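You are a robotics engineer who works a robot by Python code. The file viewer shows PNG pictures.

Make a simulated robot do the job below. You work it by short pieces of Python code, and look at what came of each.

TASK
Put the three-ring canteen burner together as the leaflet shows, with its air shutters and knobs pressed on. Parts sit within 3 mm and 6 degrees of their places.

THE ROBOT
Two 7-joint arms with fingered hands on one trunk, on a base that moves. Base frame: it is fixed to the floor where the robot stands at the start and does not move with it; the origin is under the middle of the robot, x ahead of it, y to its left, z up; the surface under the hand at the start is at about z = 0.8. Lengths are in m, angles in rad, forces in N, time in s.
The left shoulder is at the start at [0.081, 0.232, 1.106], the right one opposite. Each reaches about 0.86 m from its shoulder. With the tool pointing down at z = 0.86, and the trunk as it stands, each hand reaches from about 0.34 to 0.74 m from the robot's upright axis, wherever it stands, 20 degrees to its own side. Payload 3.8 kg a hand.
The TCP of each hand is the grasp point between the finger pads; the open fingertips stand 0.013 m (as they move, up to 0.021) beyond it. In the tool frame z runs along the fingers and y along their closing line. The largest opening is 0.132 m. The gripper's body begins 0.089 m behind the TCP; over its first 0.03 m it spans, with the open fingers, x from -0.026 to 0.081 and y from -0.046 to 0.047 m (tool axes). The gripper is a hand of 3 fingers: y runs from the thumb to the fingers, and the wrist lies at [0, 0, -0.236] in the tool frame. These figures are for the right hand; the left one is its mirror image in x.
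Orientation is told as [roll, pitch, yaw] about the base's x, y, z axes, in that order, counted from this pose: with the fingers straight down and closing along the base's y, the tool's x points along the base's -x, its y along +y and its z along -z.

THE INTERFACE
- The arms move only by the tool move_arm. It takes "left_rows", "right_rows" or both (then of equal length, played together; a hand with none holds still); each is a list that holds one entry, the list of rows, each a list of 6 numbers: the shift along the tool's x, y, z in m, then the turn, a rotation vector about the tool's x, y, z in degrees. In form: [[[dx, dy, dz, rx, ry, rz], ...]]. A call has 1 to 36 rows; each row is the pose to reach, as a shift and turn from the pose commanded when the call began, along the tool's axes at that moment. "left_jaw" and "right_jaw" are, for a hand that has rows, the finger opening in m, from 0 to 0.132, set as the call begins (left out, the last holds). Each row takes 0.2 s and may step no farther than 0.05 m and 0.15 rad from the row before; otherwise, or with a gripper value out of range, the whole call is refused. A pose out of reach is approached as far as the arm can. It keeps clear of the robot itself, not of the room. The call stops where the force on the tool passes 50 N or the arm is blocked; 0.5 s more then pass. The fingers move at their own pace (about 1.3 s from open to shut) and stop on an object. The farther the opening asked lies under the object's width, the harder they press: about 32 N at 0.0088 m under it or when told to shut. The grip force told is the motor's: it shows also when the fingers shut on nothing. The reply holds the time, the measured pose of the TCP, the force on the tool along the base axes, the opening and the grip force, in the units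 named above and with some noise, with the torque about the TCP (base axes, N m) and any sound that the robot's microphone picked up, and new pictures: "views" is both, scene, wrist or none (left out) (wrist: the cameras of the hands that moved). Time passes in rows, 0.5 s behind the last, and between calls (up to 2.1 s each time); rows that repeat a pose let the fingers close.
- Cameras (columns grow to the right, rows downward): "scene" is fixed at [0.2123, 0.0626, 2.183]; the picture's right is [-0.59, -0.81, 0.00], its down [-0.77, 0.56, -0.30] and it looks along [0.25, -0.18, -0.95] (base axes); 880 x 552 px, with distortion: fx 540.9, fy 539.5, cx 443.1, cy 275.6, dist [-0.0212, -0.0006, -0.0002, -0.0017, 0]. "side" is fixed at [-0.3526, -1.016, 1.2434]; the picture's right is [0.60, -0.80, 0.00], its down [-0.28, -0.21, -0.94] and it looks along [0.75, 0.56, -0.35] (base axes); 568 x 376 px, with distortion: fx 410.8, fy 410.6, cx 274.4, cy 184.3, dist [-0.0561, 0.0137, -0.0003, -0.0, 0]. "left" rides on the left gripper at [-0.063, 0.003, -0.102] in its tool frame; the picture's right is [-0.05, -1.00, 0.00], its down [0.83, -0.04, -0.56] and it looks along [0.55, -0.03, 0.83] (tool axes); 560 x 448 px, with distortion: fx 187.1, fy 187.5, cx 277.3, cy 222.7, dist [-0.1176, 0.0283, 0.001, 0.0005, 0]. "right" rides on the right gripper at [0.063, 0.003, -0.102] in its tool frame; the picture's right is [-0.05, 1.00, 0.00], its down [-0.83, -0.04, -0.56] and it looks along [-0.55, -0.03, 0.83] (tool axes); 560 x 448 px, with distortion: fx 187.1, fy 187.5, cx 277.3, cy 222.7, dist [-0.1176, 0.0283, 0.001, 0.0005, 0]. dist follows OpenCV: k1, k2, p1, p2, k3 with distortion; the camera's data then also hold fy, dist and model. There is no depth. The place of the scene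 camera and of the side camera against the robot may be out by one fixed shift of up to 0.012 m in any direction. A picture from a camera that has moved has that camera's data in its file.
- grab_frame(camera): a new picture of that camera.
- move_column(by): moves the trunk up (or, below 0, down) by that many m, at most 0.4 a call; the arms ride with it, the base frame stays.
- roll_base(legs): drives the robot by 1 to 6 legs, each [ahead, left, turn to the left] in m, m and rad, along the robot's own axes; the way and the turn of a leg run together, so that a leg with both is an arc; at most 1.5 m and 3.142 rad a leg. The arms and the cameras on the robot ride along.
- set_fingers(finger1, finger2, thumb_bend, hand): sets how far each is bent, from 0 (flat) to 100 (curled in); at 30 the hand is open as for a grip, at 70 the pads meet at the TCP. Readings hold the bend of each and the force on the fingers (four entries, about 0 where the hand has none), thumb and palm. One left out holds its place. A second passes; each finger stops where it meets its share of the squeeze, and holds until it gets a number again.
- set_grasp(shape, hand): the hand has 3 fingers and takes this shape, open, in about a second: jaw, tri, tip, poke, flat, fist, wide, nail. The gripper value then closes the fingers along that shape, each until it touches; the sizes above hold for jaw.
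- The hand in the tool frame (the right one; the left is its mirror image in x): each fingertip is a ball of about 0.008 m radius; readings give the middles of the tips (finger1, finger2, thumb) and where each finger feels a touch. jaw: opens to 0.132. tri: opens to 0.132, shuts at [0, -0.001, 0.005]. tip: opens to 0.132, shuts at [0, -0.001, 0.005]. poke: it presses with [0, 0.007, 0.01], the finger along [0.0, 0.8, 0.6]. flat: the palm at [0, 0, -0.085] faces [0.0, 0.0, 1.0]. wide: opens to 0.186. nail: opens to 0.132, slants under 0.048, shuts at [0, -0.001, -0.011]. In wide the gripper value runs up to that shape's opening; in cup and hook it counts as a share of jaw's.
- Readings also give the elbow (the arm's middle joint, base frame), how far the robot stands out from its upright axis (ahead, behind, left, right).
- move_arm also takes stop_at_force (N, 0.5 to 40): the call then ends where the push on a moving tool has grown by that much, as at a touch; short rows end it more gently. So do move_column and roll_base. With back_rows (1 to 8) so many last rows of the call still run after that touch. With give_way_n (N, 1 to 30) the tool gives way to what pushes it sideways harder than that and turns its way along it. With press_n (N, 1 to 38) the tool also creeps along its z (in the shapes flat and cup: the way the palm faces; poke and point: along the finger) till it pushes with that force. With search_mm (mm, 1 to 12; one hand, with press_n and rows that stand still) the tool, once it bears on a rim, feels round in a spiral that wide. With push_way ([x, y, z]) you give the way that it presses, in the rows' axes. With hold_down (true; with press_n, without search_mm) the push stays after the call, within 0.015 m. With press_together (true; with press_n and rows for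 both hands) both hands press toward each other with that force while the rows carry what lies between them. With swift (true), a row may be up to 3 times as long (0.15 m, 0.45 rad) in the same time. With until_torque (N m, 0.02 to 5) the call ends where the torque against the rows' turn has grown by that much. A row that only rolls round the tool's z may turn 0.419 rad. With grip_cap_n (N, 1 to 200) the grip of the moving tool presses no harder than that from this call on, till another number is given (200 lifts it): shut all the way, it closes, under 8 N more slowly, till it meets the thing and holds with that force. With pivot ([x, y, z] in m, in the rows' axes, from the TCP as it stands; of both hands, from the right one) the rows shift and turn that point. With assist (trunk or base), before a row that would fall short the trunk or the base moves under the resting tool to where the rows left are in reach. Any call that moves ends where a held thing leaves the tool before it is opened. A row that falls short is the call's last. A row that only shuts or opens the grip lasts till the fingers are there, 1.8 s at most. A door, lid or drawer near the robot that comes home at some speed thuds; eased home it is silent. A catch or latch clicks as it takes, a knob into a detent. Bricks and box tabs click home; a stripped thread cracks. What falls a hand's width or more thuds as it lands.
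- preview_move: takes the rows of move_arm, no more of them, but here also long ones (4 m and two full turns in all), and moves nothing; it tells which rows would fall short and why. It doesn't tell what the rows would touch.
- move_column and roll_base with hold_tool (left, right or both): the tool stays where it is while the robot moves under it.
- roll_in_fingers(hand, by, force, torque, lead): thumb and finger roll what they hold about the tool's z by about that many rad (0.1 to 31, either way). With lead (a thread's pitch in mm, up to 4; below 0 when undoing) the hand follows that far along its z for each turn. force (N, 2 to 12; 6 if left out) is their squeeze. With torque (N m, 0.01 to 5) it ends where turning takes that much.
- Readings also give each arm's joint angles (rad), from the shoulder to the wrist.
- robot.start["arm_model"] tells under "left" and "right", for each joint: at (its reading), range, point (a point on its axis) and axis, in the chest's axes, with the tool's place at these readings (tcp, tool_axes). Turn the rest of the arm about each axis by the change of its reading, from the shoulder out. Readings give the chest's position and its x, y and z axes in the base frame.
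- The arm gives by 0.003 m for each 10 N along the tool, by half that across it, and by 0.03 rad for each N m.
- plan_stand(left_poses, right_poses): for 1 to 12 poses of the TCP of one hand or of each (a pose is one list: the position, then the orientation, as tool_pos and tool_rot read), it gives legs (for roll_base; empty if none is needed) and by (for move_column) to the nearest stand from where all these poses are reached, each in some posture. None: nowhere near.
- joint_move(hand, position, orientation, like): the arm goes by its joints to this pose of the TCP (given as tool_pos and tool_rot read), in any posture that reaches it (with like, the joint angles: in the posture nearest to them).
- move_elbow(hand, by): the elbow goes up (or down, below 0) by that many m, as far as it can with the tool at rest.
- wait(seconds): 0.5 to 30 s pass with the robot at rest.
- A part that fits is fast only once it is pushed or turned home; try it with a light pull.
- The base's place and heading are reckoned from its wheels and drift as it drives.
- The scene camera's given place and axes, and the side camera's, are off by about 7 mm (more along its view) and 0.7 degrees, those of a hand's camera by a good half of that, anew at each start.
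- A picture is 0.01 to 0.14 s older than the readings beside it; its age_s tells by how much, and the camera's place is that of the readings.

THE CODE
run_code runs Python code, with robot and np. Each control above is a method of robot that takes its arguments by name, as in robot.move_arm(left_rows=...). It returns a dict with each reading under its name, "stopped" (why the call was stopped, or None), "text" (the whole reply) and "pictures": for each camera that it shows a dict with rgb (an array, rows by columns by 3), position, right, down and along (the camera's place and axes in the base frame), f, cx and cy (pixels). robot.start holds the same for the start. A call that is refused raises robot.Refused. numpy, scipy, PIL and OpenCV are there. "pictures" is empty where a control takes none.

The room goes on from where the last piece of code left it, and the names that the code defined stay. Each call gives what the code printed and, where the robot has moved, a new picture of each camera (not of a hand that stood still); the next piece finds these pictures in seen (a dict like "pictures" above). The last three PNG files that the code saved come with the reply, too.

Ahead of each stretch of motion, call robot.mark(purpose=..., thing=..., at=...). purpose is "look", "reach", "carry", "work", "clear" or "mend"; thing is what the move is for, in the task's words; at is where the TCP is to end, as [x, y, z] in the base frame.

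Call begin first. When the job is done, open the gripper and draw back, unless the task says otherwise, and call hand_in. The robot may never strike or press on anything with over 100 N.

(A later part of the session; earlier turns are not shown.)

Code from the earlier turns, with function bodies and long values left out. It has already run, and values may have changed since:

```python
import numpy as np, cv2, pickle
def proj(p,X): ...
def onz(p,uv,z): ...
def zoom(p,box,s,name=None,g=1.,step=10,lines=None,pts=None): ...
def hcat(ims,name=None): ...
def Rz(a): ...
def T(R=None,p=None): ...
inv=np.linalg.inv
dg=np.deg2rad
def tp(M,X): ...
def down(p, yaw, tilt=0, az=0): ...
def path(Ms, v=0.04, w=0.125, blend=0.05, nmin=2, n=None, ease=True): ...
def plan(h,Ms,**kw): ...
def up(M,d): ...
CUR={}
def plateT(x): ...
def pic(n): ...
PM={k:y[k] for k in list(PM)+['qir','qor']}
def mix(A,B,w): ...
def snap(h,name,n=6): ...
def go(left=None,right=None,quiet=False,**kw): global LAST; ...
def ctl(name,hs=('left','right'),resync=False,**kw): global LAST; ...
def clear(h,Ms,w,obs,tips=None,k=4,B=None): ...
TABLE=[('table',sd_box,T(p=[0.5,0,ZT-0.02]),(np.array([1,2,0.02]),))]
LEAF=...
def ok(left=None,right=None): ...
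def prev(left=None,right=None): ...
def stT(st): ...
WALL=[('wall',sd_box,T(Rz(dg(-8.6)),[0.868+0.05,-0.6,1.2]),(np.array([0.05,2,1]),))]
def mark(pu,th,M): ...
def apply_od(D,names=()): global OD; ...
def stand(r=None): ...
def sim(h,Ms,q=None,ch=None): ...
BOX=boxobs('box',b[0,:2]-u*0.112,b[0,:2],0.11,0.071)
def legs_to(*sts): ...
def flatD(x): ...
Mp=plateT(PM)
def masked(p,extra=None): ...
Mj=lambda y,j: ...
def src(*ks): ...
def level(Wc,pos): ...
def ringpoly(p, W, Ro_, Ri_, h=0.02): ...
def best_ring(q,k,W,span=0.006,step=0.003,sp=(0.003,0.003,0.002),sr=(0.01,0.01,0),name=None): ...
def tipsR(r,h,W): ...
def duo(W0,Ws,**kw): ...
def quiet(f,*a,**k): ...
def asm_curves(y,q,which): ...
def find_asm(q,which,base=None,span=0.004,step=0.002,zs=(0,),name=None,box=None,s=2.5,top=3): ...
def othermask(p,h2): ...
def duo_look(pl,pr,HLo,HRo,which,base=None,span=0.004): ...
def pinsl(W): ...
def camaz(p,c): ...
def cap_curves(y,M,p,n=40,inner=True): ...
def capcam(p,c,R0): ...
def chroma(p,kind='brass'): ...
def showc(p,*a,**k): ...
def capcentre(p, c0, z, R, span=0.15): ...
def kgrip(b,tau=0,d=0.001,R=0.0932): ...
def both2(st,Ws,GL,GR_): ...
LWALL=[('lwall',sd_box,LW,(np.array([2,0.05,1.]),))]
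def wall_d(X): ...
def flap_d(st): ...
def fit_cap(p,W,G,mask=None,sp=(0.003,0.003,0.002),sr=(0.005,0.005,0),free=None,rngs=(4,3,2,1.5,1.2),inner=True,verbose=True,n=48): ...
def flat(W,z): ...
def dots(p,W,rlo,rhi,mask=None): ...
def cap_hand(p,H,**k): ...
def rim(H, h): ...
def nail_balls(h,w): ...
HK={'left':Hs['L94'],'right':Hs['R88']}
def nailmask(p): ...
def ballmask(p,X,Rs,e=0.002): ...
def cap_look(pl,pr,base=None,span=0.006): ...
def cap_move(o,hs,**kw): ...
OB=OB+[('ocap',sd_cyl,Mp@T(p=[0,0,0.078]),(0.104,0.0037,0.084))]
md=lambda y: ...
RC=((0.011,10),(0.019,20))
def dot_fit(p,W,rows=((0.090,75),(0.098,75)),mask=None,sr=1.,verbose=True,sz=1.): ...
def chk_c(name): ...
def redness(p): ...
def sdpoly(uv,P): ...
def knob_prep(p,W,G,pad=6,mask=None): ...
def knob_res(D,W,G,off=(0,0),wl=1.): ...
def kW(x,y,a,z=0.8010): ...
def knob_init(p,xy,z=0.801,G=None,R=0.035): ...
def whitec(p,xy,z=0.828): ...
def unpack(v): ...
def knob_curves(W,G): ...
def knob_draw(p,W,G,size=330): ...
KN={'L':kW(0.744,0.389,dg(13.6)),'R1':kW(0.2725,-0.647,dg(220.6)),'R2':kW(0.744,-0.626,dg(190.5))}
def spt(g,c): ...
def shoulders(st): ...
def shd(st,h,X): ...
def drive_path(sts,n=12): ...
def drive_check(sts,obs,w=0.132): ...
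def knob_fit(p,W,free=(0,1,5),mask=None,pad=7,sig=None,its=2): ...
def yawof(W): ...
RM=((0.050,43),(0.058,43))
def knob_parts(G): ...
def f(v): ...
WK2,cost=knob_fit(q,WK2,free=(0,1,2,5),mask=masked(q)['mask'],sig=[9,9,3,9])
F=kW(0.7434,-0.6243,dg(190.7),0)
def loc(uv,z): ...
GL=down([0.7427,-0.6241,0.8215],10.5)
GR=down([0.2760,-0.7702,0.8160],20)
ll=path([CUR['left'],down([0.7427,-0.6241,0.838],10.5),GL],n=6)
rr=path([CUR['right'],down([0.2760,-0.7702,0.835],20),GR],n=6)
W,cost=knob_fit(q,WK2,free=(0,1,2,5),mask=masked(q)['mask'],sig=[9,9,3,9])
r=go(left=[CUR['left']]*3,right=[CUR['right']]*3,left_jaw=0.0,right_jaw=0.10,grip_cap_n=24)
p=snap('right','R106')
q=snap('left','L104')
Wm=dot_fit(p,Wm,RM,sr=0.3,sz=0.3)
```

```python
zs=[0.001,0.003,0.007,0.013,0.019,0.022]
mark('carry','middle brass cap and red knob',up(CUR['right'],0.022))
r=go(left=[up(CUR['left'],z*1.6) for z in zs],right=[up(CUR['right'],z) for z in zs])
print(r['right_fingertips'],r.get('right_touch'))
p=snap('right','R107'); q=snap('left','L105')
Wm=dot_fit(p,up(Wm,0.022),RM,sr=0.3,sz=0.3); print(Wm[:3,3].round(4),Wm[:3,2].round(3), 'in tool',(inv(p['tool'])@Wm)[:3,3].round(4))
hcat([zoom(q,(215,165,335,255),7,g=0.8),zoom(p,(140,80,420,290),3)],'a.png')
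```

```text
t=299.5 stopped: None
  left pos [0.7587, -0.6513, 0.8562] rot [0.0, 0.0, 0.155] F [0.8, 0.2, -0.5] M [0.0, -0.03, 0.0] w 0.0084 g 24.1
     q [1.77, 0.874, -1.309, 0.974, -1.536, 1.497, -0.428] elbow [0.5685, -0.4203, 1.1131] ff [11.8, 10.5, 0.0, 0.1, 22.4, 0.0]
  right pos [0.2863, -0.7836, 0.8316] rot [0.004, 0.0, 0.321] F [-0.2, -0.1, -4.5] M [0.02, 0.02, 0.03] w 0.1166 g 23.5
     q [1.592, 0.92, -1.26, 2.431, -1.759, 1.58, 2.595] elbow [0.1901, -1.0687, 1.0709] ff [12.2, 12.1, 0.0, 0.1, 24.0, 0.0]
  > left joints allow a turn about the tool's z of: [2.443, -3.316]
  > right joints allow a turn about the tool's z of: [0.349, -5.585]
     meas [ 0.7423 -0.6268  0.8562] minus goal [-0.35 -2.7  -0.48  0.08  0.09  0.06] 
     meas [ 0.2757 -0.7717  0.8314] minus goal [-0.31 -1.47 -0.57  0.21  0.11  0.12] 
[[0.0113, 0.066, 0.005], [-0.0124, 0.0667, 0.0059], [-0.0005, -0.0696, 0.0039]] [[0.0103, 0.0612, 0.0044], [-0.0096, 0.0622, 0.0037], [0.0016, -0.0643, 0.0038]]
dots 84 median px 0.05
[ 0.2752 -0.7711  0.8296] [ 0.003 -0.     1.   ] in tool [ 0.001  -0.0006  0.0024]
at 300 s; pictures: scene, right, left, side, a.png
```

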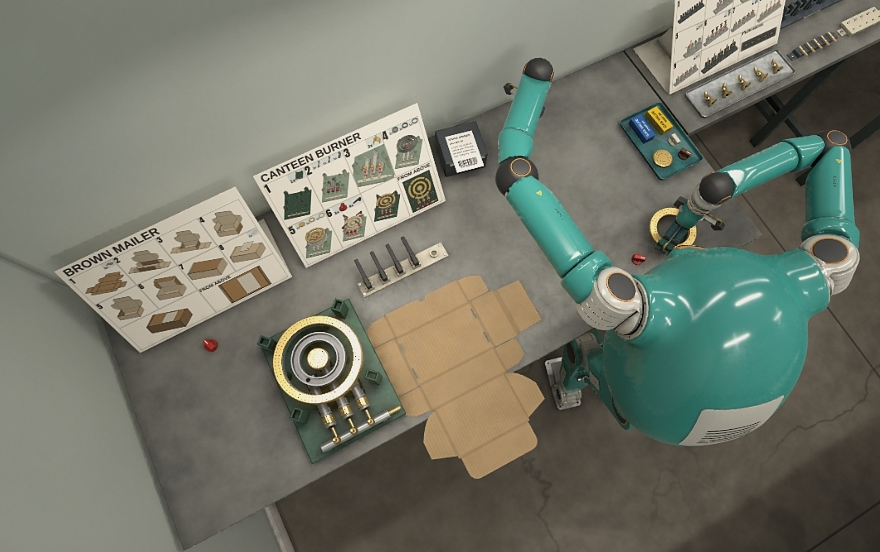

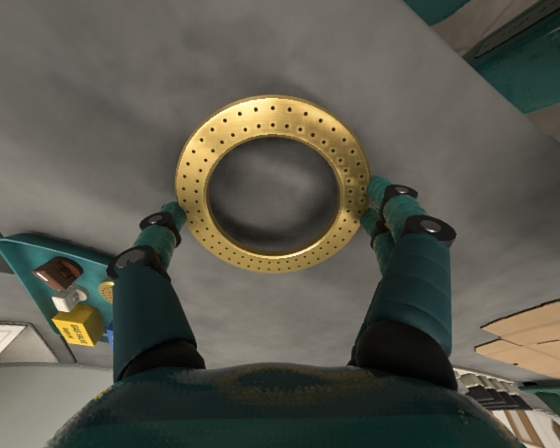

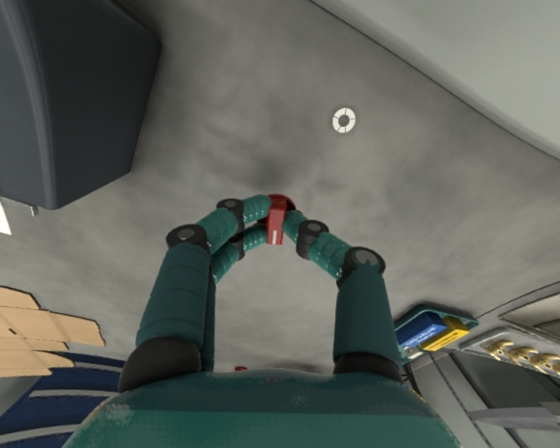

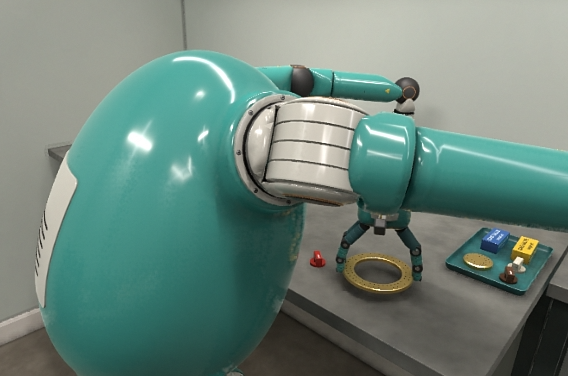

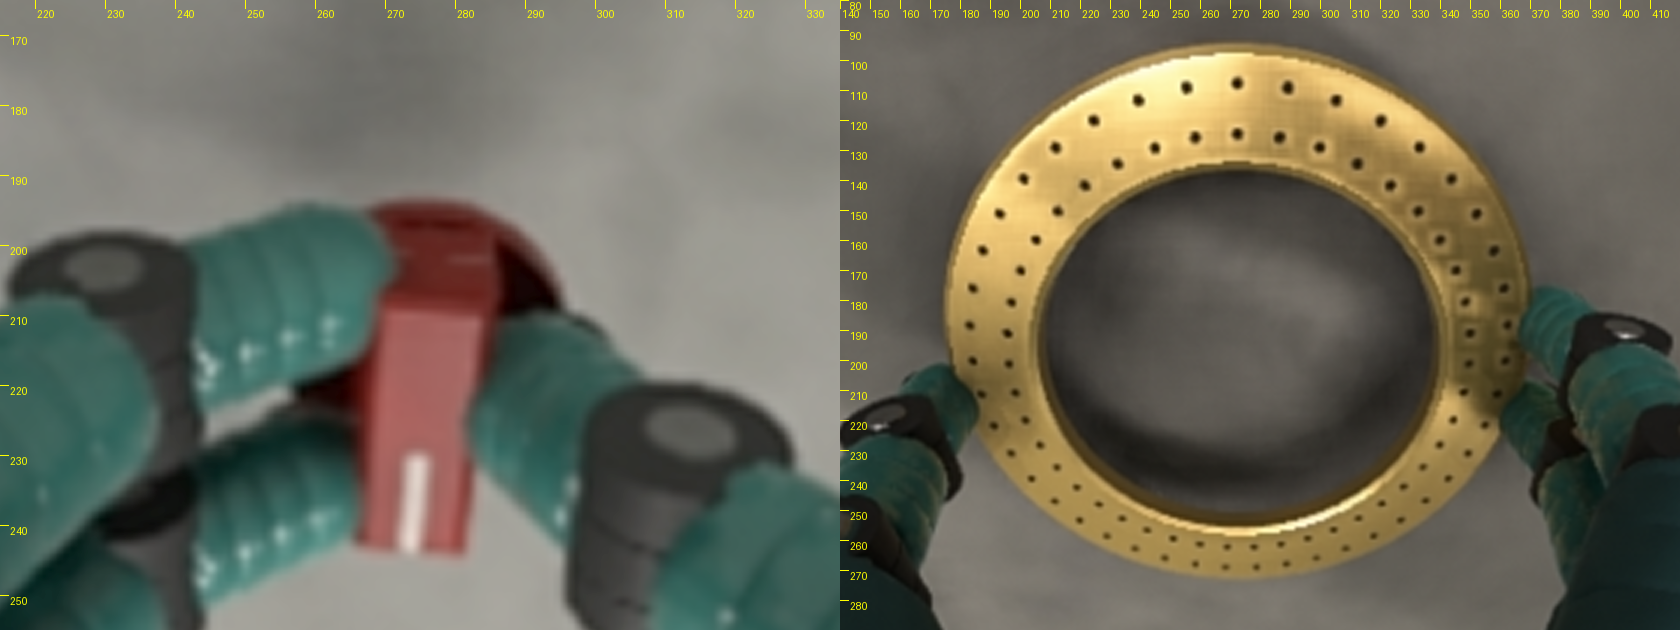

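```python
HMc=inv(p['tool'])@Wm
for i in range(3):
    p2=snap('right','R108'); W=dot_fit(p2,Wm,RM,sr=0.3,sz=0.3); H_=inv(p2['tool'])@W; print(H_[:3,3].round(5),H_[:3,2].round(4))
g=robot.grab_frame(camera='right'); print({k:v for k,v in g.items() if k in('time_s','text')})
```

```text
dots 84 median px 0.05
[ 0.001  -0.0006  0.0024] [-0.0025 -0.0012 -1.    ]
dots 84 median px 0.05
[ 0.001  -0.0006  0.0024] [-0.0025 -0.0012 -1.    ]
dots 84 median px 0.05
[ 0.001  -0.0006  0.0024] [-0.0025 -0.0012 -1.    ]
{'text': 'taken'}
at 300 s; pictures: none, as the robot has not moved
```

```python
SM=[-0.03,0.08,10]
Bk=stT(stand())@inv(stT(SM))
TR=Bk@down([0.527,0.172,0.936],57); TL=Bk@down([0.42,0.41,0.955],35)
print(TR[:3,3].round(3),TL[:3,3].round(3))
rr=path([CUR['right'],down([0.30,-0.775,0.865],20),mix(CUR['right'],TR,0.65)@T(p=[0,0,-0.022]),TR],v=0.03)
ll=path([CUR['left'],down([0.725,-0.615,0.91],9),TL],n=len(rr))
print(len(rr),clear('left',ll,0.01,BOX+WALL+TABLE),clear('right',rr,0.12,TABLE))
ok(ll,rr)
mark('carry','middle brass cap and red knob',TR)
r=go(left=ll,right=rr)
print(r['right_fingertips'],r.get('right_touch'))
p=snap('right','R108')
W=dot_fit(p,p['tool']@HMc,RM,sr=0.3,sz=0.3); H_=inv(p['tool'])@W; print(H_[:3,3].round(5),H_[:3,2].round(4))
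sts=[[-0.062,-0.24,-5],[-0.062,0.0,5],SM]
drive_check(sts,OB+LEAF+BOX+WALL+LWALL,0.12)
```

```text
[ 0.554 -0.817  0.936] [ 0.613 -0.562  0.955]
13 [('wall', 39.7), ('table', 45.5), ('box', 76.7)] [('table', 22.7)]
every row is in reach
t=302.6 stopped: None
  left pos [0.6311, -0.5861, 0.9558] rot [-0.002, 0.001, -0.067] F [-0.3, 0.2, 1.0] M [-0.01, 0.02, -0.01] w 0.0084 g 23.8
     q [1.801, 1.286, -1.208, 1.772, -1.412, 1.614, -0.229] elbow [0.5582, -0.2976, 1.1731] ff [11.7, 10.5, 0.0, 0.1, 22.3, 0.1]
  right pos [0.5635, -0.839, 0.9354] rot [0.001, 0.002, 0.312] F [-0.2, 0.9, -4.5] M [0.0, -0.04, -0.01] w 0.1165 g 24.4
     q [1.92, 0.552, -1.185, 1.187, -1.583, 1.681, 1.801] elbow [0.2982, -0.9683, 1.1442] ff [12.1, 12.0, 0.0, 0.0, 24.0, 0.1]
  > left joints allow a turn about the tool's z of: [2.793, -3.142]
  > right joints allow a turn about the tool's z of: [1.222, -4.712]
     meas [ 0.6131 -0.5648  0.9551] minus goal [ 0.2  -2.51  0.14 -0.08  0.13  0.09] 
     meas [ 0.5541 -0.8184  0.9355] minus goal [ 0.1  -1.82 -0.48  0.04  0.12 -0.13] 
[[0.0113, 0.066, 0.005], [-0.0118, 0.0654, 0.0056], [-0.0005, -0.0696, 0.0039]] [[0.0115, 0.0604, 0.0041], [-0.0103, 0.0615, 0.0038], [0.0018, -0.0639, 0.0034]]
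dots 82 median px 0.05
[ 0.0011 -0.0007  0.0026] [ 0.0012 -0.0018 -1.    ]
flap 0.022
left [('ocap', 44.1), ('q4', 44.8), ('q3', 45.0), ('out', 51.3)] [0.42  0.41  0.955]
right [('ocap', 25.1), ('q3', 26.1), ('q1', 32.1), ('out', 32.3)] [0.527 0.172 0.936]
at 303 s; pictures: scene, right, left, side
```

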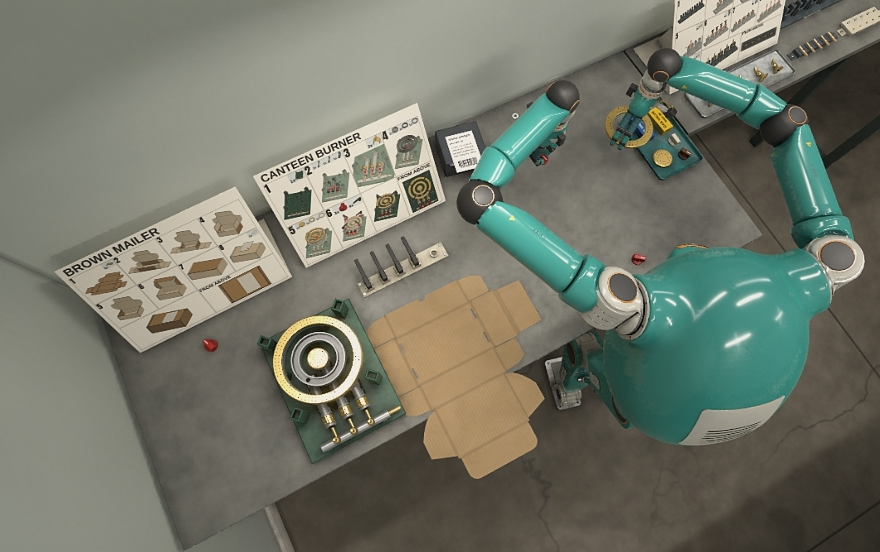

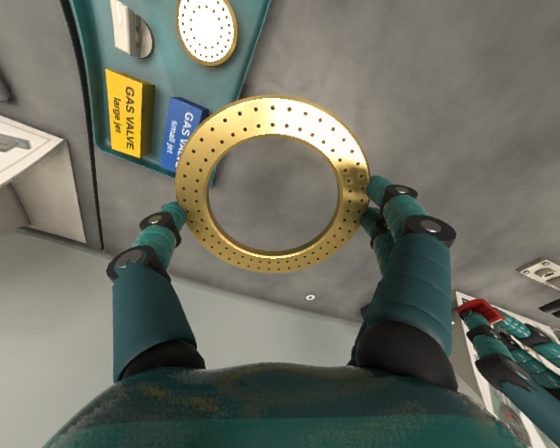

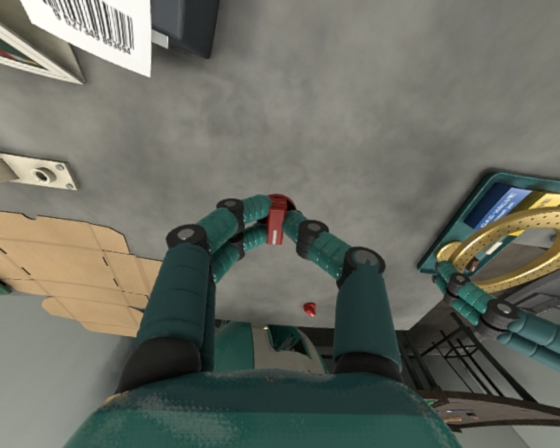

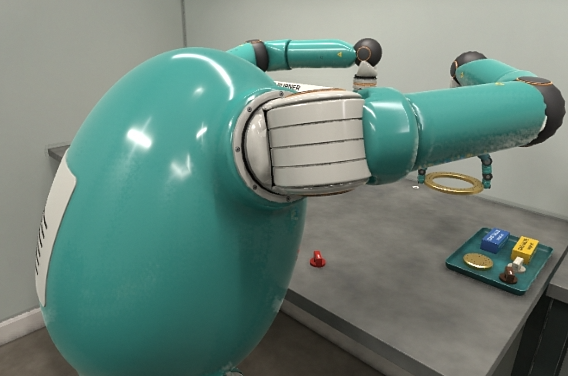

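```python
mark('carry','middle brass cap and red knob',down([0.532,0.18,0.895],57))
r=ctl('roll_base',resync=True,legs=legs_to(*sts))
print(stand()); print(r['right_fingertips'],r.get('right_touch'))
p=snap('right','R109'); q=snap('left','L106')
Wm=dot_fit(p,p['tool']@HMc,RM,sr=0.3,sz=0.3); H_=inv(p['tool'])@Wm; print((H_[:3,3]*1e3).round(2),H_[:3,2].round(4))
```

```text
t=309.1 stopped: None
  left pos [0.4546, 0.4063, 0.9542] rot [-0.002, 0.003, 0.605] F [-0.7, 0.3, 0.2] M [-0.04, -0.03, 0.02] w 0.0084 g 24.0
     q [1.799, 1.286, -1.208, 1.772, -1.412, 1.613, -0.229] elbow [0.2133, 0.5835, 1.1709] ff [11.8, 10.4, 0.0, 0.1, 22.4, 0.1]
  right pos [0.559, 0.1661, 0.9352] rot [0.0, -0.001, 0.983] F [-0.9, -0.2, -5.1] M [0.03, 0.0, 0.0] w 0.1162 g 23.8
     q [1.92, 0.552, -1.185, 1.189, -1.585, 1.679, 1.801] elbow [0.4287, -0.1023, 1.1413] ff [11.9, 11.8, 0.0, 0.1, 23.5, 0.1]
     meas left [0.4066 0.4213 0.9539] minus cur [-206.3   983.57   -1.09   -0.14    0.1    38.66]
     meas right [0.5182 0.1853 0.9351] minus cur [ -35.86 1001.8    -0.89    0.05    0.05   38.38]
[-0.041   0.0824 11.3743]
[[0.0113, 0.066, 0.005], [-0.0118, 0.0654, 0.0056], [0.0005, -0.0697, 0.003]] [[0.011, 0.0603, 0.0038], [-0.0103, 0.0614, 0.0042], [0.0009, -0.0639, 0.0047]]
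dots 86 median px 0.06
[ 1.2  -0.84  2.69] [ 0.0098 -0.0001 -1.    ]
at 309 s; pictures: scene, right, left, side
```

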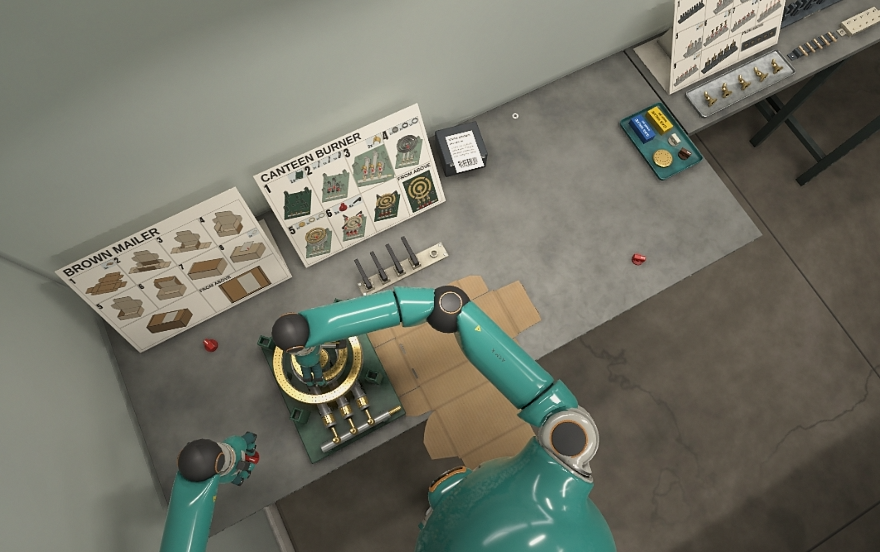

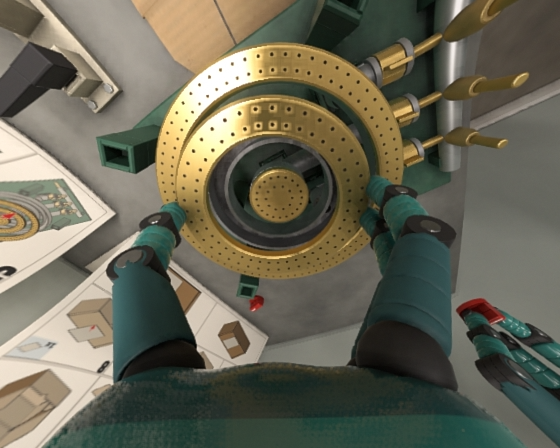

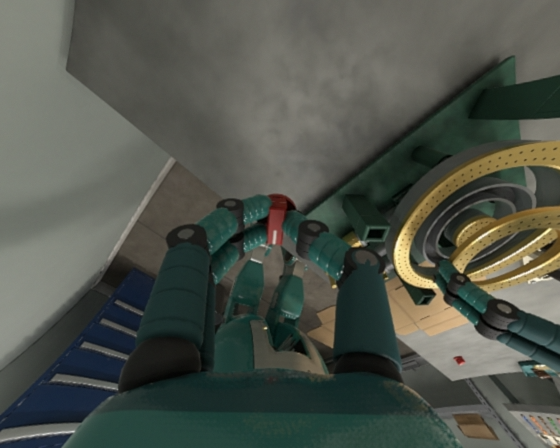

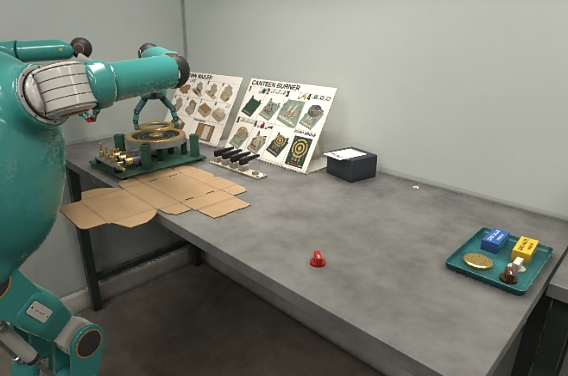

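```python
HMc=H_.copy()
m=masked(p)['mask']; mm=m|ringpoly(p,Wm,0.064,0.044,0.011)
c=onz(p,(279,195.5),0.8979); print(c)
Wc=dot_fit(p,kW(c[0],c[1],0,0.8979),RC,mm,sr=0.01,sz=0.01); print(Wc[:3,3].round(4))
Wo=dot_fit(p,kW(Wc[0,3]-0.0003,Wc[1,3]+0.001,0,0.8979),mask=mm,sr=0.3,sz=0.3); print(Wo[:3,3].round(4),Wo[:3,2].round(3))
qq=dict(p); qq['mask']=mm|ringpoly(p,Wo,0.104,0.084,0.007)|ringpoly(p,Wc,0.025,0.0,0.007)
b=dict(PM); b['px']=Wc[0,3]+0.0005; b['py']=Wc[1,3]; b['pa']=PM['pa']+0.02
y,im=find_asm(qq,['q1','q2','q3','mid'],base=b,span=0.002,box=(60,0,540,320),s=3,name='a.png')
print(plateT(y)[:3,3].round(4),y['pa'])
```

```text
[0.5188 0.1932 0.8979]
dots 30 median px 0.05
[0.5205 0.1952 0.8975]
dots 81 median px 0.05
[0.5201 0.1961 0.8977] [0.002 0.    1.   ]
[(101, [-11.57, 15.11, -0.6, -0.13, -0.01, 1.8]), (101, [-11.55, 15.11, -0.62, -0.13, -0.02, 1.8]), (101, [-11.55, 15.12, -0.62, -0.13, -0.02, 1.8])]
[0.5208 0.1951 0.8158] -0.11886409553332293
at 309 s; pictures: a.png
```

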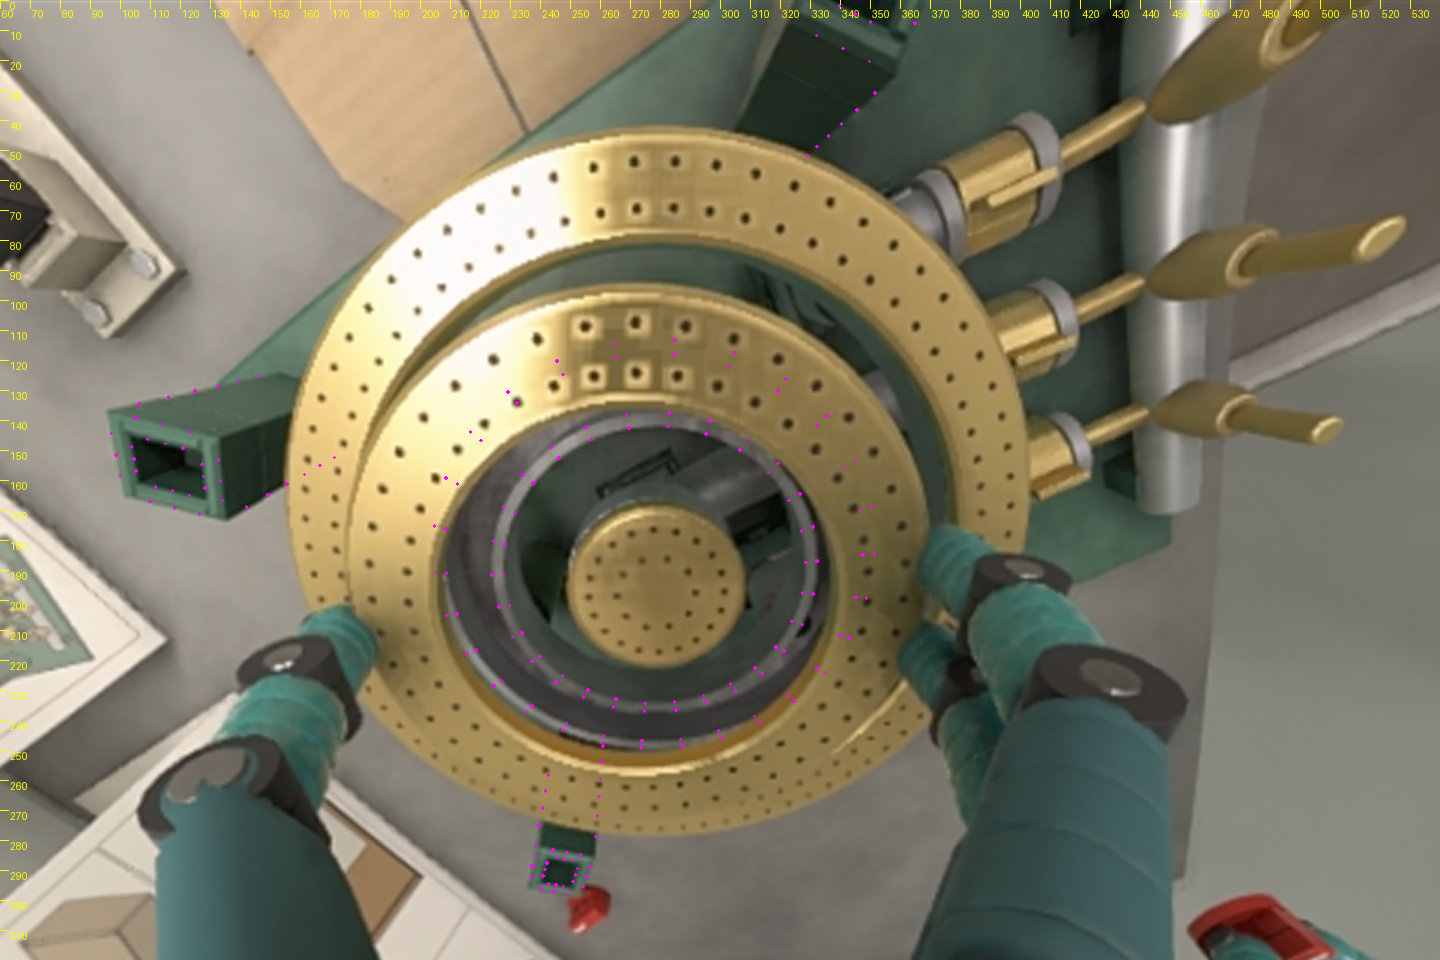

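```python
Dk=flatD(y); apply_od(Dk,('R109','L106')); Wm=Dk@Wm; Wc=Dk@Wc; Wo=Dk@Wo; y=dict(PM)
print(stand(),Wc[:3,3].round(4),Wo[:3,3].round(4),Wm[:3,3].round(4))
ctr=Mp[:2,3]
Wt=level(Wm,np.r_[ctr,0.909]); G=Wt@inv(HMc); print(G[:3,3].round(4),G[:3,2].round(3))
rows=path([CUR['right'],up(G,0.008),G],n=5)
mark('carry','middle brass cap',up(G,-0.011))
r=go(right=rows,stop_at_force=4)
def chk_m(name):
    p=snap('right',name); m=masked(p)['mask']
    Wm=dot_fit(p,p['tool']@HMc,RM,m,sr=0.3,sz=0.3); mm=m|ringpoly(p,Wm,0.064,0.044,0.008)
    Wc=dot_fit(p,kW(ctr[0],ctr[1],0,0.8979),RC,mm,sr=0.01,sz=0.3)
    Wo=dot_fit(p,kW(Wc[0,3]-0.0003,Wc[1,3]+0.001,0,Wc[2,3]),mask=mm,sr=0.3,sz=0.3)
    print('in tool',((inv(p['tool'])@Wm)[:3,3]*1e3).round(2),'mid n',Wm[:3,2].round(4),'out n',Wo[:3,2].round(4),'centre-mid',((Wc[:3,3]-Wm[:3,3])*1e3).round(2),'outer-mid',((Wo[:3,3]-Wm[:3,3])*1e3).round(2))
    return p,Wm,Wc,Wo
p,Wm,Wc,Wo=chk_m('R110')
```

```text
OD [-28.94   4.46   0.     0.     0.    -0.05]
[-0.0327  0.085   9.5764] [0.532  0.1801 0.8975] [0.5317 0.181  0.8977] [0.5295 0.1688 0.9324]
[0.5324 0.1815 0.9117] [-0.005 -0.008 -1.   ]
t=310.7 stopped: None
  right pos [0.5611, 0.1776, 0.9122] rot [0.0, 0.012, 0.985] F [-0.2, -0.1, -3.9] M [-0.02, 0.0, 0.04] w 0.1173 g 24.1
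     q [1.901, 0.497, -1.208, 1.121, -1.606, 1.649, 1.78] elbow [0.4227, -0.0862, 1.1274] ff [12.1, 12.0, 0.0, 0.0, 23.9, 0.0]
  > right joints allow a turn about the tool's z of: [1.222, -4.712]
     meas [0.5331 0.1829 0.9119] minus goal [ 0.67  1.43  0.22 -0.02  0.04  0.05] 
dots 88 median px 0.05
dots 30 median px 0.05
dots 118 median px 0.07
in tool [ 1.21 -1.06  2.93] mid n [-0.0042  0.002   1.    ] out n [0.0008 0.0009 1.    ] centre-mid [ -0.11   0.34 -11.07] outer-mid [ -0.39   1.35 -10.94]
at 311 s; pictures: scene, right, side
```

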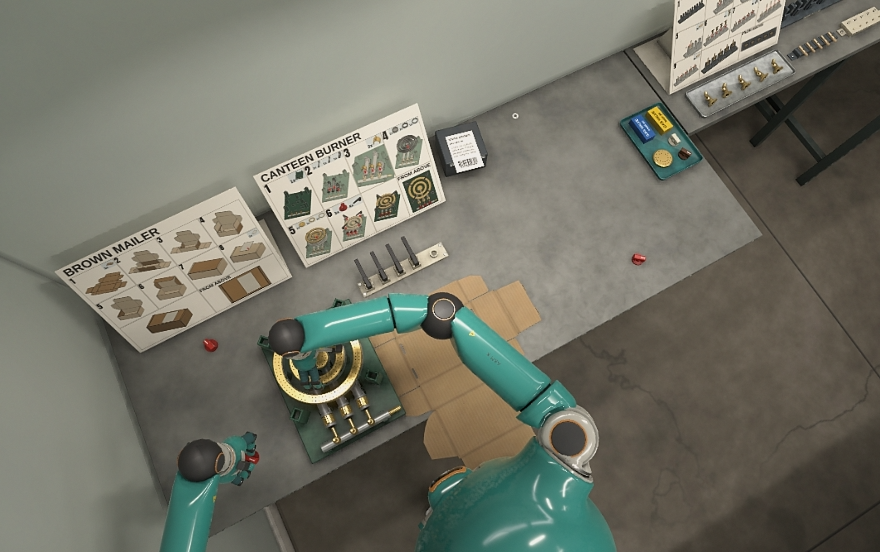

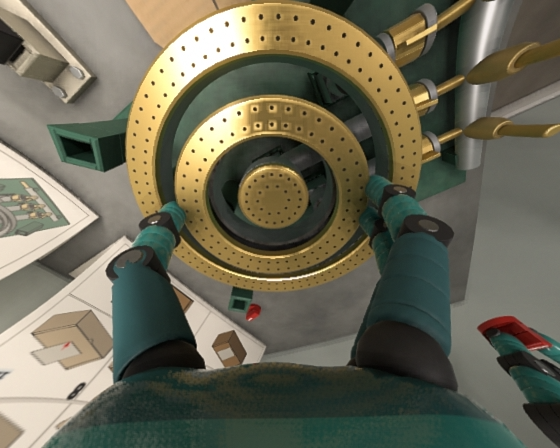

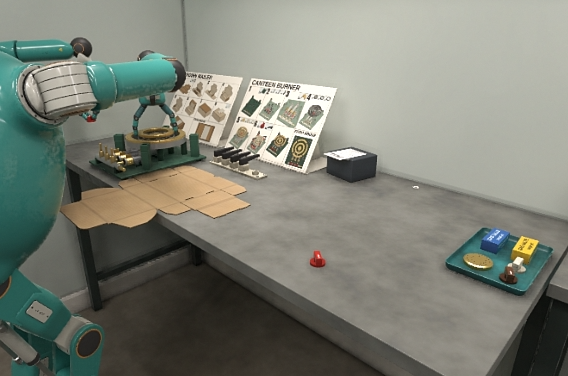

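```python
G1=T(p=[0.0003,0.0004,0])@CUR['right']
rows=[up(G1,-z) for z in (0.002,0.0045,0.0065,0.008,0.0093,0.0106,0.0118,0.013)]
r=go(right=rows,stop_at_force=6)
p,Wm,Wc,Wo=chk_m('R111')
```

```text
t=312.6 stopped: None
  right pos [0.5621, 0.1773, 0.9005] rot [0.002, 0.01, 0.985] F [0.5, 0.1, -1.9] M [0.07, 0.11, 0.01] w 0.1173 g 24.0
     q [1.885, 0.494, -1.215, 1.121, -1.614, 1.63, 1.778] elbow [0.4255, -0.0867, 1.1233] ff [12.0, 11.9, 0.1, 0.0, 23.8, 0.0]
  > right joints allow a turn about the tool's z of: [1.222, -4.712]
     meas [0.533  0.1818 0.8996] minus goal [ 0.3  -0.06  0.92  0.16  0.13  0.1 ] 
dots 83 median px 0.05
dots 30 median px 0.04
dots 114 median px 0.07
in tool [ 1.24 -1.14  2.75] mid n [-0.0008  0.0059  1.    ] out n [0.0004 0.0031 1.    ] centre-mid [-0.49  0.23 -0.06] outer-mid [-0.75  1.28 -0.06]
at 313 s; pictures: scene, right, side
```

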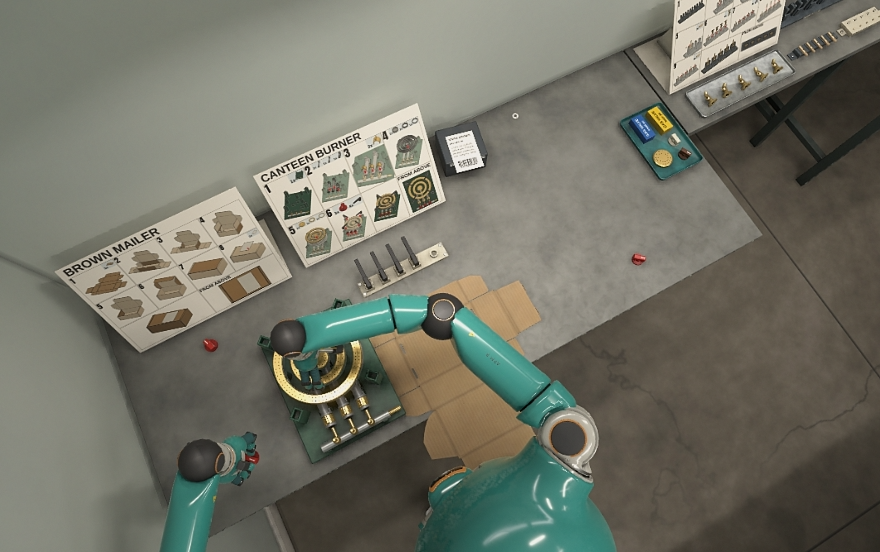

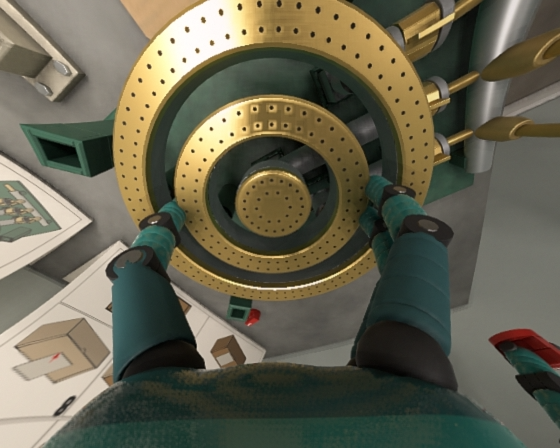

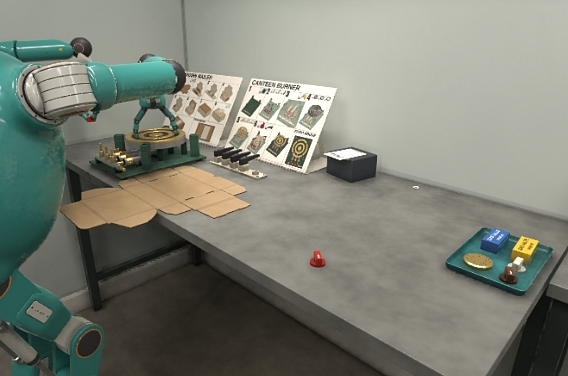

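```python
mark('clear','middle brass cap',up(CUR['right'],0.05))
r=go(right=[up(CUR['right'],0.0005)]*3,right_jaw=0.1295)
print(r['right_fingertips'],r.get('right_touch'))
p,Wm,Wc,Wo=chk_m('R112')
```

```text
t=314.0 stopped: None
  right pos [0.5619, 0.1774, 0.9001] rot [0.0, 0.01, 0.985] F [-0.3, -0.6, 0.4] M [-0.01, 0.01, 0.01] w 0.1292 g 0.1
     q [1.885, 0.492, -1.215, 1.121, -1.616, 1.63, 1.78] elbow [0.4251, -0.0887, 1.1196] ff [0.0, 0.0, 0.1, 0.0, 0.1, 0.0]
  > right joints allow a turn about the tool's z of: [1.222, -4.712]
     meas [0.5328 0.182  0.8992] minus goal [0.14 0.05 0.06 0.08 0.04 0.09] 
[[0.0121, 0.0733, 0.0055], [-0.0115, 0.0723, 0.0046], [0.0004, -0.0733, 0.0037]] None
dots 86 median px 0.05
dots 30 median px 0.04
dots 113 median px 0.08
in tool [ 1.23 -1.37  2.36] mid n [0.0011 0.0043 1.    ] out n [0.0018 0.0018 1.    ] centre-mid [-0.51  0.24 -0.04] outer-mid [-0.75  1.3  -0.06]
at 314 s; pictures: scene, right, side
```

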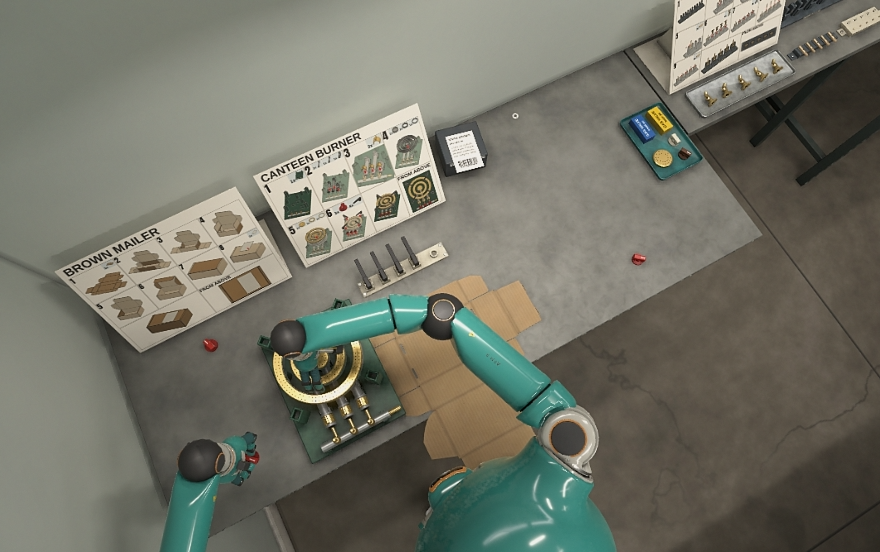

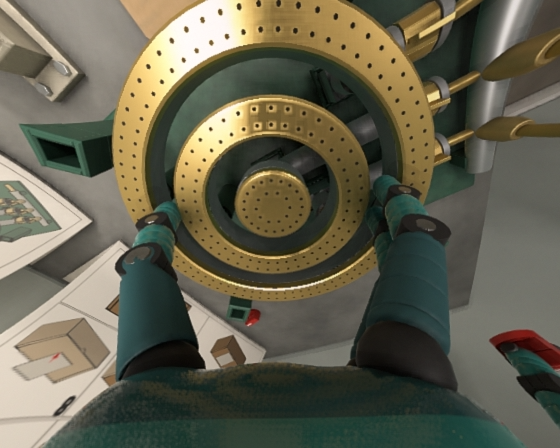

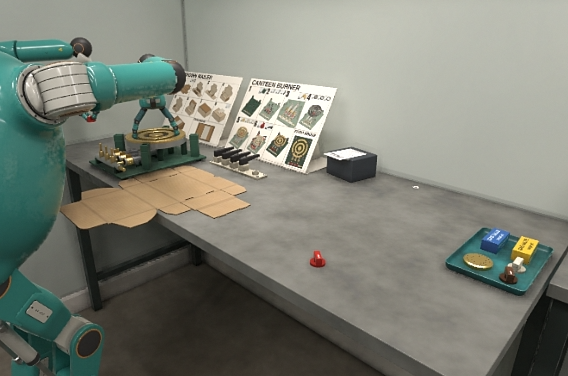

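```python
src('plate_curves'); print({k:round(v_,4) for k,v_ in PM.items()})
M0=CUR['right']
KR=KN['R1']
for psi in (220.6,40.6):
    HR=down([KR[0,3],KR[1,3],0.848],psi)
    ms=[up(M0,0.03),down([0.50,0.10,0.965],57+(psi-57)*0.1),down([0.43,-0.15,0.96],57+(psi-57)*0.4),down([0.32,-0.50,0.92],57+(psi-57)*0.85),up(HR,0.025),HR]
    rr=plan('right',ms); print(psi,len(rr),sim('right',rr)); t=prev(right=rr)
    q1_=sim('right',rr)[0]
    st_=tp(Mp,np.array([[-0.187,-0.044,0.13]]))[0]
    print(sim('right',path([HR,up(HR,0.08),down([0.40,-0.2,0.96],psi-25),down(st_,psi-49.2)]),q=q1_))
```

```text
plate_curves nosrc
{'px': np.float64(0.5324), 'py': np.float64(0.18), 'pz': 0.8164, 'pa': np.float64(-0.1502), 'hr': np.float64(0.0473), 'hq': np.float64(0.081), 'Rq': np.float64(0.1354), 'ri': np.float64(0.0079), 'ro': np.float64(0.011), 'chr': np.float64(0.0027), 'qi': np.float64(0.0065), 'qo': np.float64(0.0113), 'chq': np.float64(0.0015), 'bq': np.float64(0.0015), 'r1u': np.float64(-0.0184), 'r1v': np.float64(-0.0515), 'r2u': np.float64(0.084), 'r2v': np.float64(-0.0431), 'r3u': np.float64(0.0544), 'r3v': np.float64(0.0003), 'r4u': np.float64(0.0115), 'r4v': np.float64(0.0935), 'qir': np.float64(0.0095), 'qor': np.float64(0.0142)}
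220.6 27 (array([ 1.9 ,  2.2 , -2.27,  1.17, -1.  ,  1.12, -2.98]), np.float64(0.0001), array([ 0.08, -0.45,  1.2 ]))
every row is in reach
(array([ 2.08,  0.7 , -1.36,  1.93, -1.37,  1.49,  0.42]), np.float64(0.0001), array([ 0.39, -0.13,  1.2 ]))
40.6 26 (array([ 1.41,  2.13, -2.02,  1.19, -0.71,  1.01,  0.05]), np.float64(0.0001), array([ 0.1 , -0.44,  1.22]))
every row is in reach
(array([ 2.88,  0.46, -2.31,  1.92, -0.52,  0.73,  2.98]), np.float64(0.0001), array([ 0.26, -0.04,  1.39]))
at 314 s; pictures: scene, side
```

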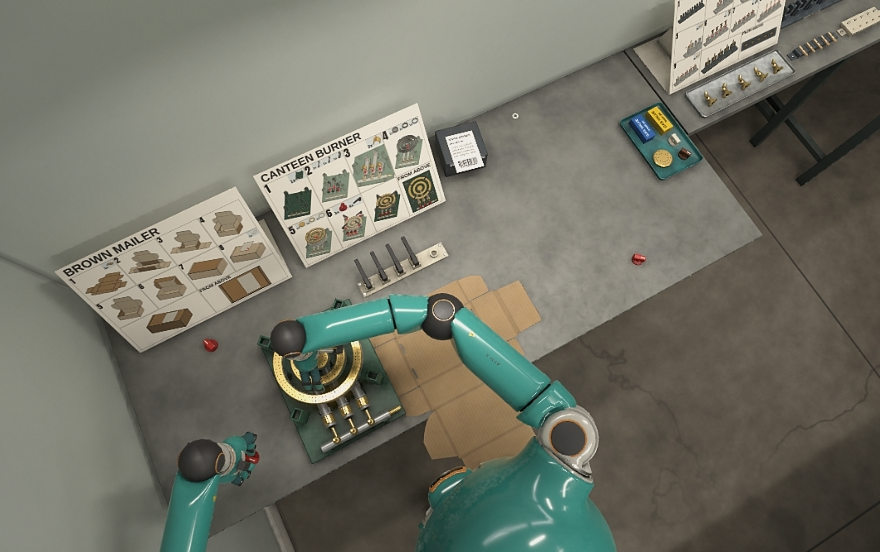

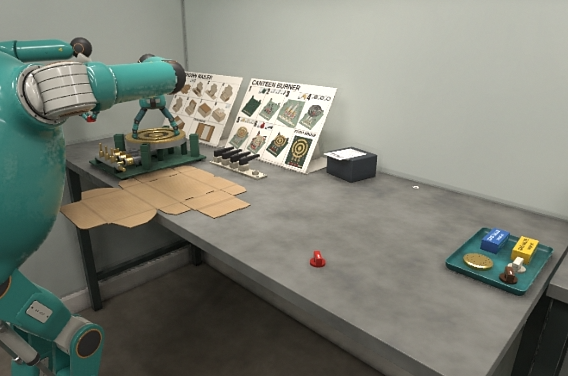

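```python
from scipy.ndimage import map_coordinates
def white_line(p,W,hb=0.0205):
    # centroid and direction of the white line on the plane of the knob's top; W approximate knob pose
    xs=np.linspace(-0.004,0.0175,87); ys=np.linspace(-0.0032,0.0032,33); X,Y=np.meshgrid(xs,ys,indexing='ij')
    for it in range(3):
        uv=proj(p,tp(W,np.c_[X.ravel(),Y.ravel(),np.full(X.size,hb)])); a=map_coordinates(p['rgb'][...,1].astype(float),[uv[:,1],uv[:,0]],order=3).reshape(X.shape)
        bg=0.5*(a[:,:3].mean(1)+a[:,-3:].mean(1)); d=np.clip(a-bg[:,None],0,None); pr=d.sum(1); k=(xs>0.004)&(xs<0.0125); top=np.median(pr[k])
        yc=(d**2*Y).sum(1)/((d**2).sum(1)+1e-9); c=np.polyfit(xs[k],yc[k],1)
        i=np.argmax((pr>top/2)&(xs>-0.002)); x0=np.interp(top/2,pr[i-1:i+1],xs[i-1:i+1])
        W=W@T(Rz(c[0]),[x0-0.0020,np.polyval(c,0),0])
    return W
def knob_edges(p,W,hb=0.0205):
    # profile along the bar's middle: positions of edges in mm
    o={}
    def prof(P0,P1,n=161):
        t=np.linspace(0,1,n); X=np.array(P0)[None]*(1-t[:,None])+np.array(P1)[None]*t[:,None]; uv=proj(p,tp(W,X)); a=map_coordinates(p['rgb'].astype(float).mean(2),[uv[:,1],uv[:,0]],order=3); g=np.abs(np.gradient(a)); return X[np.argmax(g)]
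    o['topnear']=np.mean([prof([-0.0175,y_,hb],[-0.012,y_,hb])[0] for y_ in(-0.002,0,0.002)]); o['topfar']=np.mean([prof([0.012,y_,hb],[0.0175,y_,hb])[0] for y_ in(-0.003,0.003)])
    o['botnear']=np.mean([prof([-0.020,y_,0],[-0.0135,y_,0])[0] for y_ in(-0.002,0,0.002)])
    for s_ in(-1,1): o['side%d'%s_]=prof([-0.003,s_*0.0135,0.005],[-0.003,s_*0.019,0.005])[1]
    return {k:round(float(v_)*1e3,2) for k,v_ in o.items()}
for n,zb in(('L102',0.8002),('L103',0.800),('L104',0.800),('L105',0.800+0.0352),('L106',None)):
    q=pic(n)
    if zb is None: W0=q['tool']@HK
    else: W0=kW(0.7427,-0.6245,dg(190.5),zb) if n=='L102' else q['tool']@inv(down([0.7427,-0.6241,0.8215],10.5))@kW(0.7427,-0.6245,dg(190.5),0.800)
    W=white_line(q,W0); HK=inv(q['tool'])@W; print(n,(HK[:3,3]*1e3).round(2),np.degrees(np.arctan2(HK[1,0],HK[0,0])).round(2),knob_edges(q,W))
```

```text
L102 [-0.02  1.9  47.8 ] 0.83 {'topnear': -14.41, 'topfar': 14.78, 'botnear': -15.76, 'side-1': -13.64, 'side1': 15.7}
L103 [ 1.81 -1.46 21.5 ] 1.15 {'topnear': -14.31, 'topfar': 14.34, 'botnear': -18.7, 'side-1': -15.94, 'side1': 13.81}
L104 [ 2.71  0.12 21.5 ] 2.43 {'topnear': -14.56, 'topfar': 14.56, 'botnear': -18.59, 'side-1': -15.22, 'side1': 13.5}
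L105 [ 2.74  0.11 21.5 ] 2.39 {'topnear': -14.52, 'topfar': 14.51, 'botnear': -16.55, 'side-1': -15.22, 'side1': 18.21}
L106 [ 2.68  0.12 21.5 ] 2.09 {'topnear': -14.6, 'topfar': 15.25, 'botnear': -16.56, 'side-1': -14.29, 'side1': 13.71}
at 314 s; pictures: none, as the robot has not moved
```

```python
HKL=HK.copy(); HKL[:3,:3]=HKL[:3,:3]; print(HKL.round(3))
def knobW(v_,z,M=None): return (Mp if M is None else M)@T(Rz(np.pi),[-0.187,v_,z])
GLh=knobW(0,0.074+0.040)@inv(HKL); print(GLh[:3,3].round(4),GLh[:3,2].round(3))
psi=219.5; HR=down([KR[0,3],KR[1,3],0.850],psi)
pre=[up(M0,z) for z in (0.002,0.007,0.016,0.030)]
ms=[pre[-1],down([0.52,0.15,0.962],60),down([0.43,-0.15,0.96],57+(psi-57)*0.4),down([0.32,-0.50,0.92],57+(psi-57)*0.85),up(HR,0.025),HR]
rr=pre+path(ms,v=0.042)
n=len(rr); k0=10
ll=[CUR['left']]*k0+path([CUR['left'],GLh],n=12); ll+=[GLh]*(n-len(ll))
print(n,clear('right',rr[3:],0.13,OB+TABLE),clear('left',ll,0.01,OB), min(np.linalg.norm(a[:3,3]-b[:3,3]) for a,b in zip(ll,rr)))
ok(ll,rr)
mark('reach','red knob',HR)
r=go(left=ll,right=rr)
p=snap('right','R113'); q=snap('left','L107')
```

```text
[[ 0.999  0.036  0.     0.003]
 [ 0.036 -0.999 -0.     0.   ]
 [ 0.    -0.    -1.     0.021]
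 [ 0.     0.     0.     1.   ]]
[0.3502 0.2076 0.9519] [-0. -0. -1.]
31 [('ocap', 19.8), ('mid', 26.7), ('out', 26.7), ('table', 35.0)] [('stem', 48.9), ('q4', 57.0), ('valve', 70.5), ('ocap', 76.6)] 0.25297219535201093
every row is in reach
t=320.7 stopped: None
  left pos [0.3788, 0.203, 0.9538] rot [0.0, 0.0, -0.109] F [-0.2, -0.3, 0.4] M [0.04, 0.01, 0.0] w 0.0083 g 23.7
     q [1.922, 0.899, -1.187, 2.044, -1.407, 1.63, -0.269] elbow [0.3029, 0.4931, 1.1657] ff [11.8, 10.2, 0.1, 0.1, 22.1, 0.0]
  right pos [0.3029, -0.6517, 0.8485] rot [0.001, 0.003, -2.452] F [0.7, -0.6, -0.3] M [-0.02, 0.02, 0.0] w 0.1288 g 0.0
     q [1.676, 2.171, -2.157, 1.178, -0.86, 1.068, -3.014] elbow [0.1213, -0.4535, 1.2119] ff [0.0, 0.1, 0.0, 0.1, 0.1, 0.0]
  > left joints allow a turn about the tool's z of: [2.618, -3.316]
  > right joints allow a turn about the tool's z of: [6.109, 0.0]
     meas [0.3501 0.2076 0.9539] minus goal [-0.06  0.05  1.97 -0.01  0.01  0.18] 
     meas [ 0.274  -0.6469  0.8484] minus goal [ 1.49  0.09 -1.61  0.04 -0.18  0.02]
at 321 s; pictures: scene, right, left, side
```

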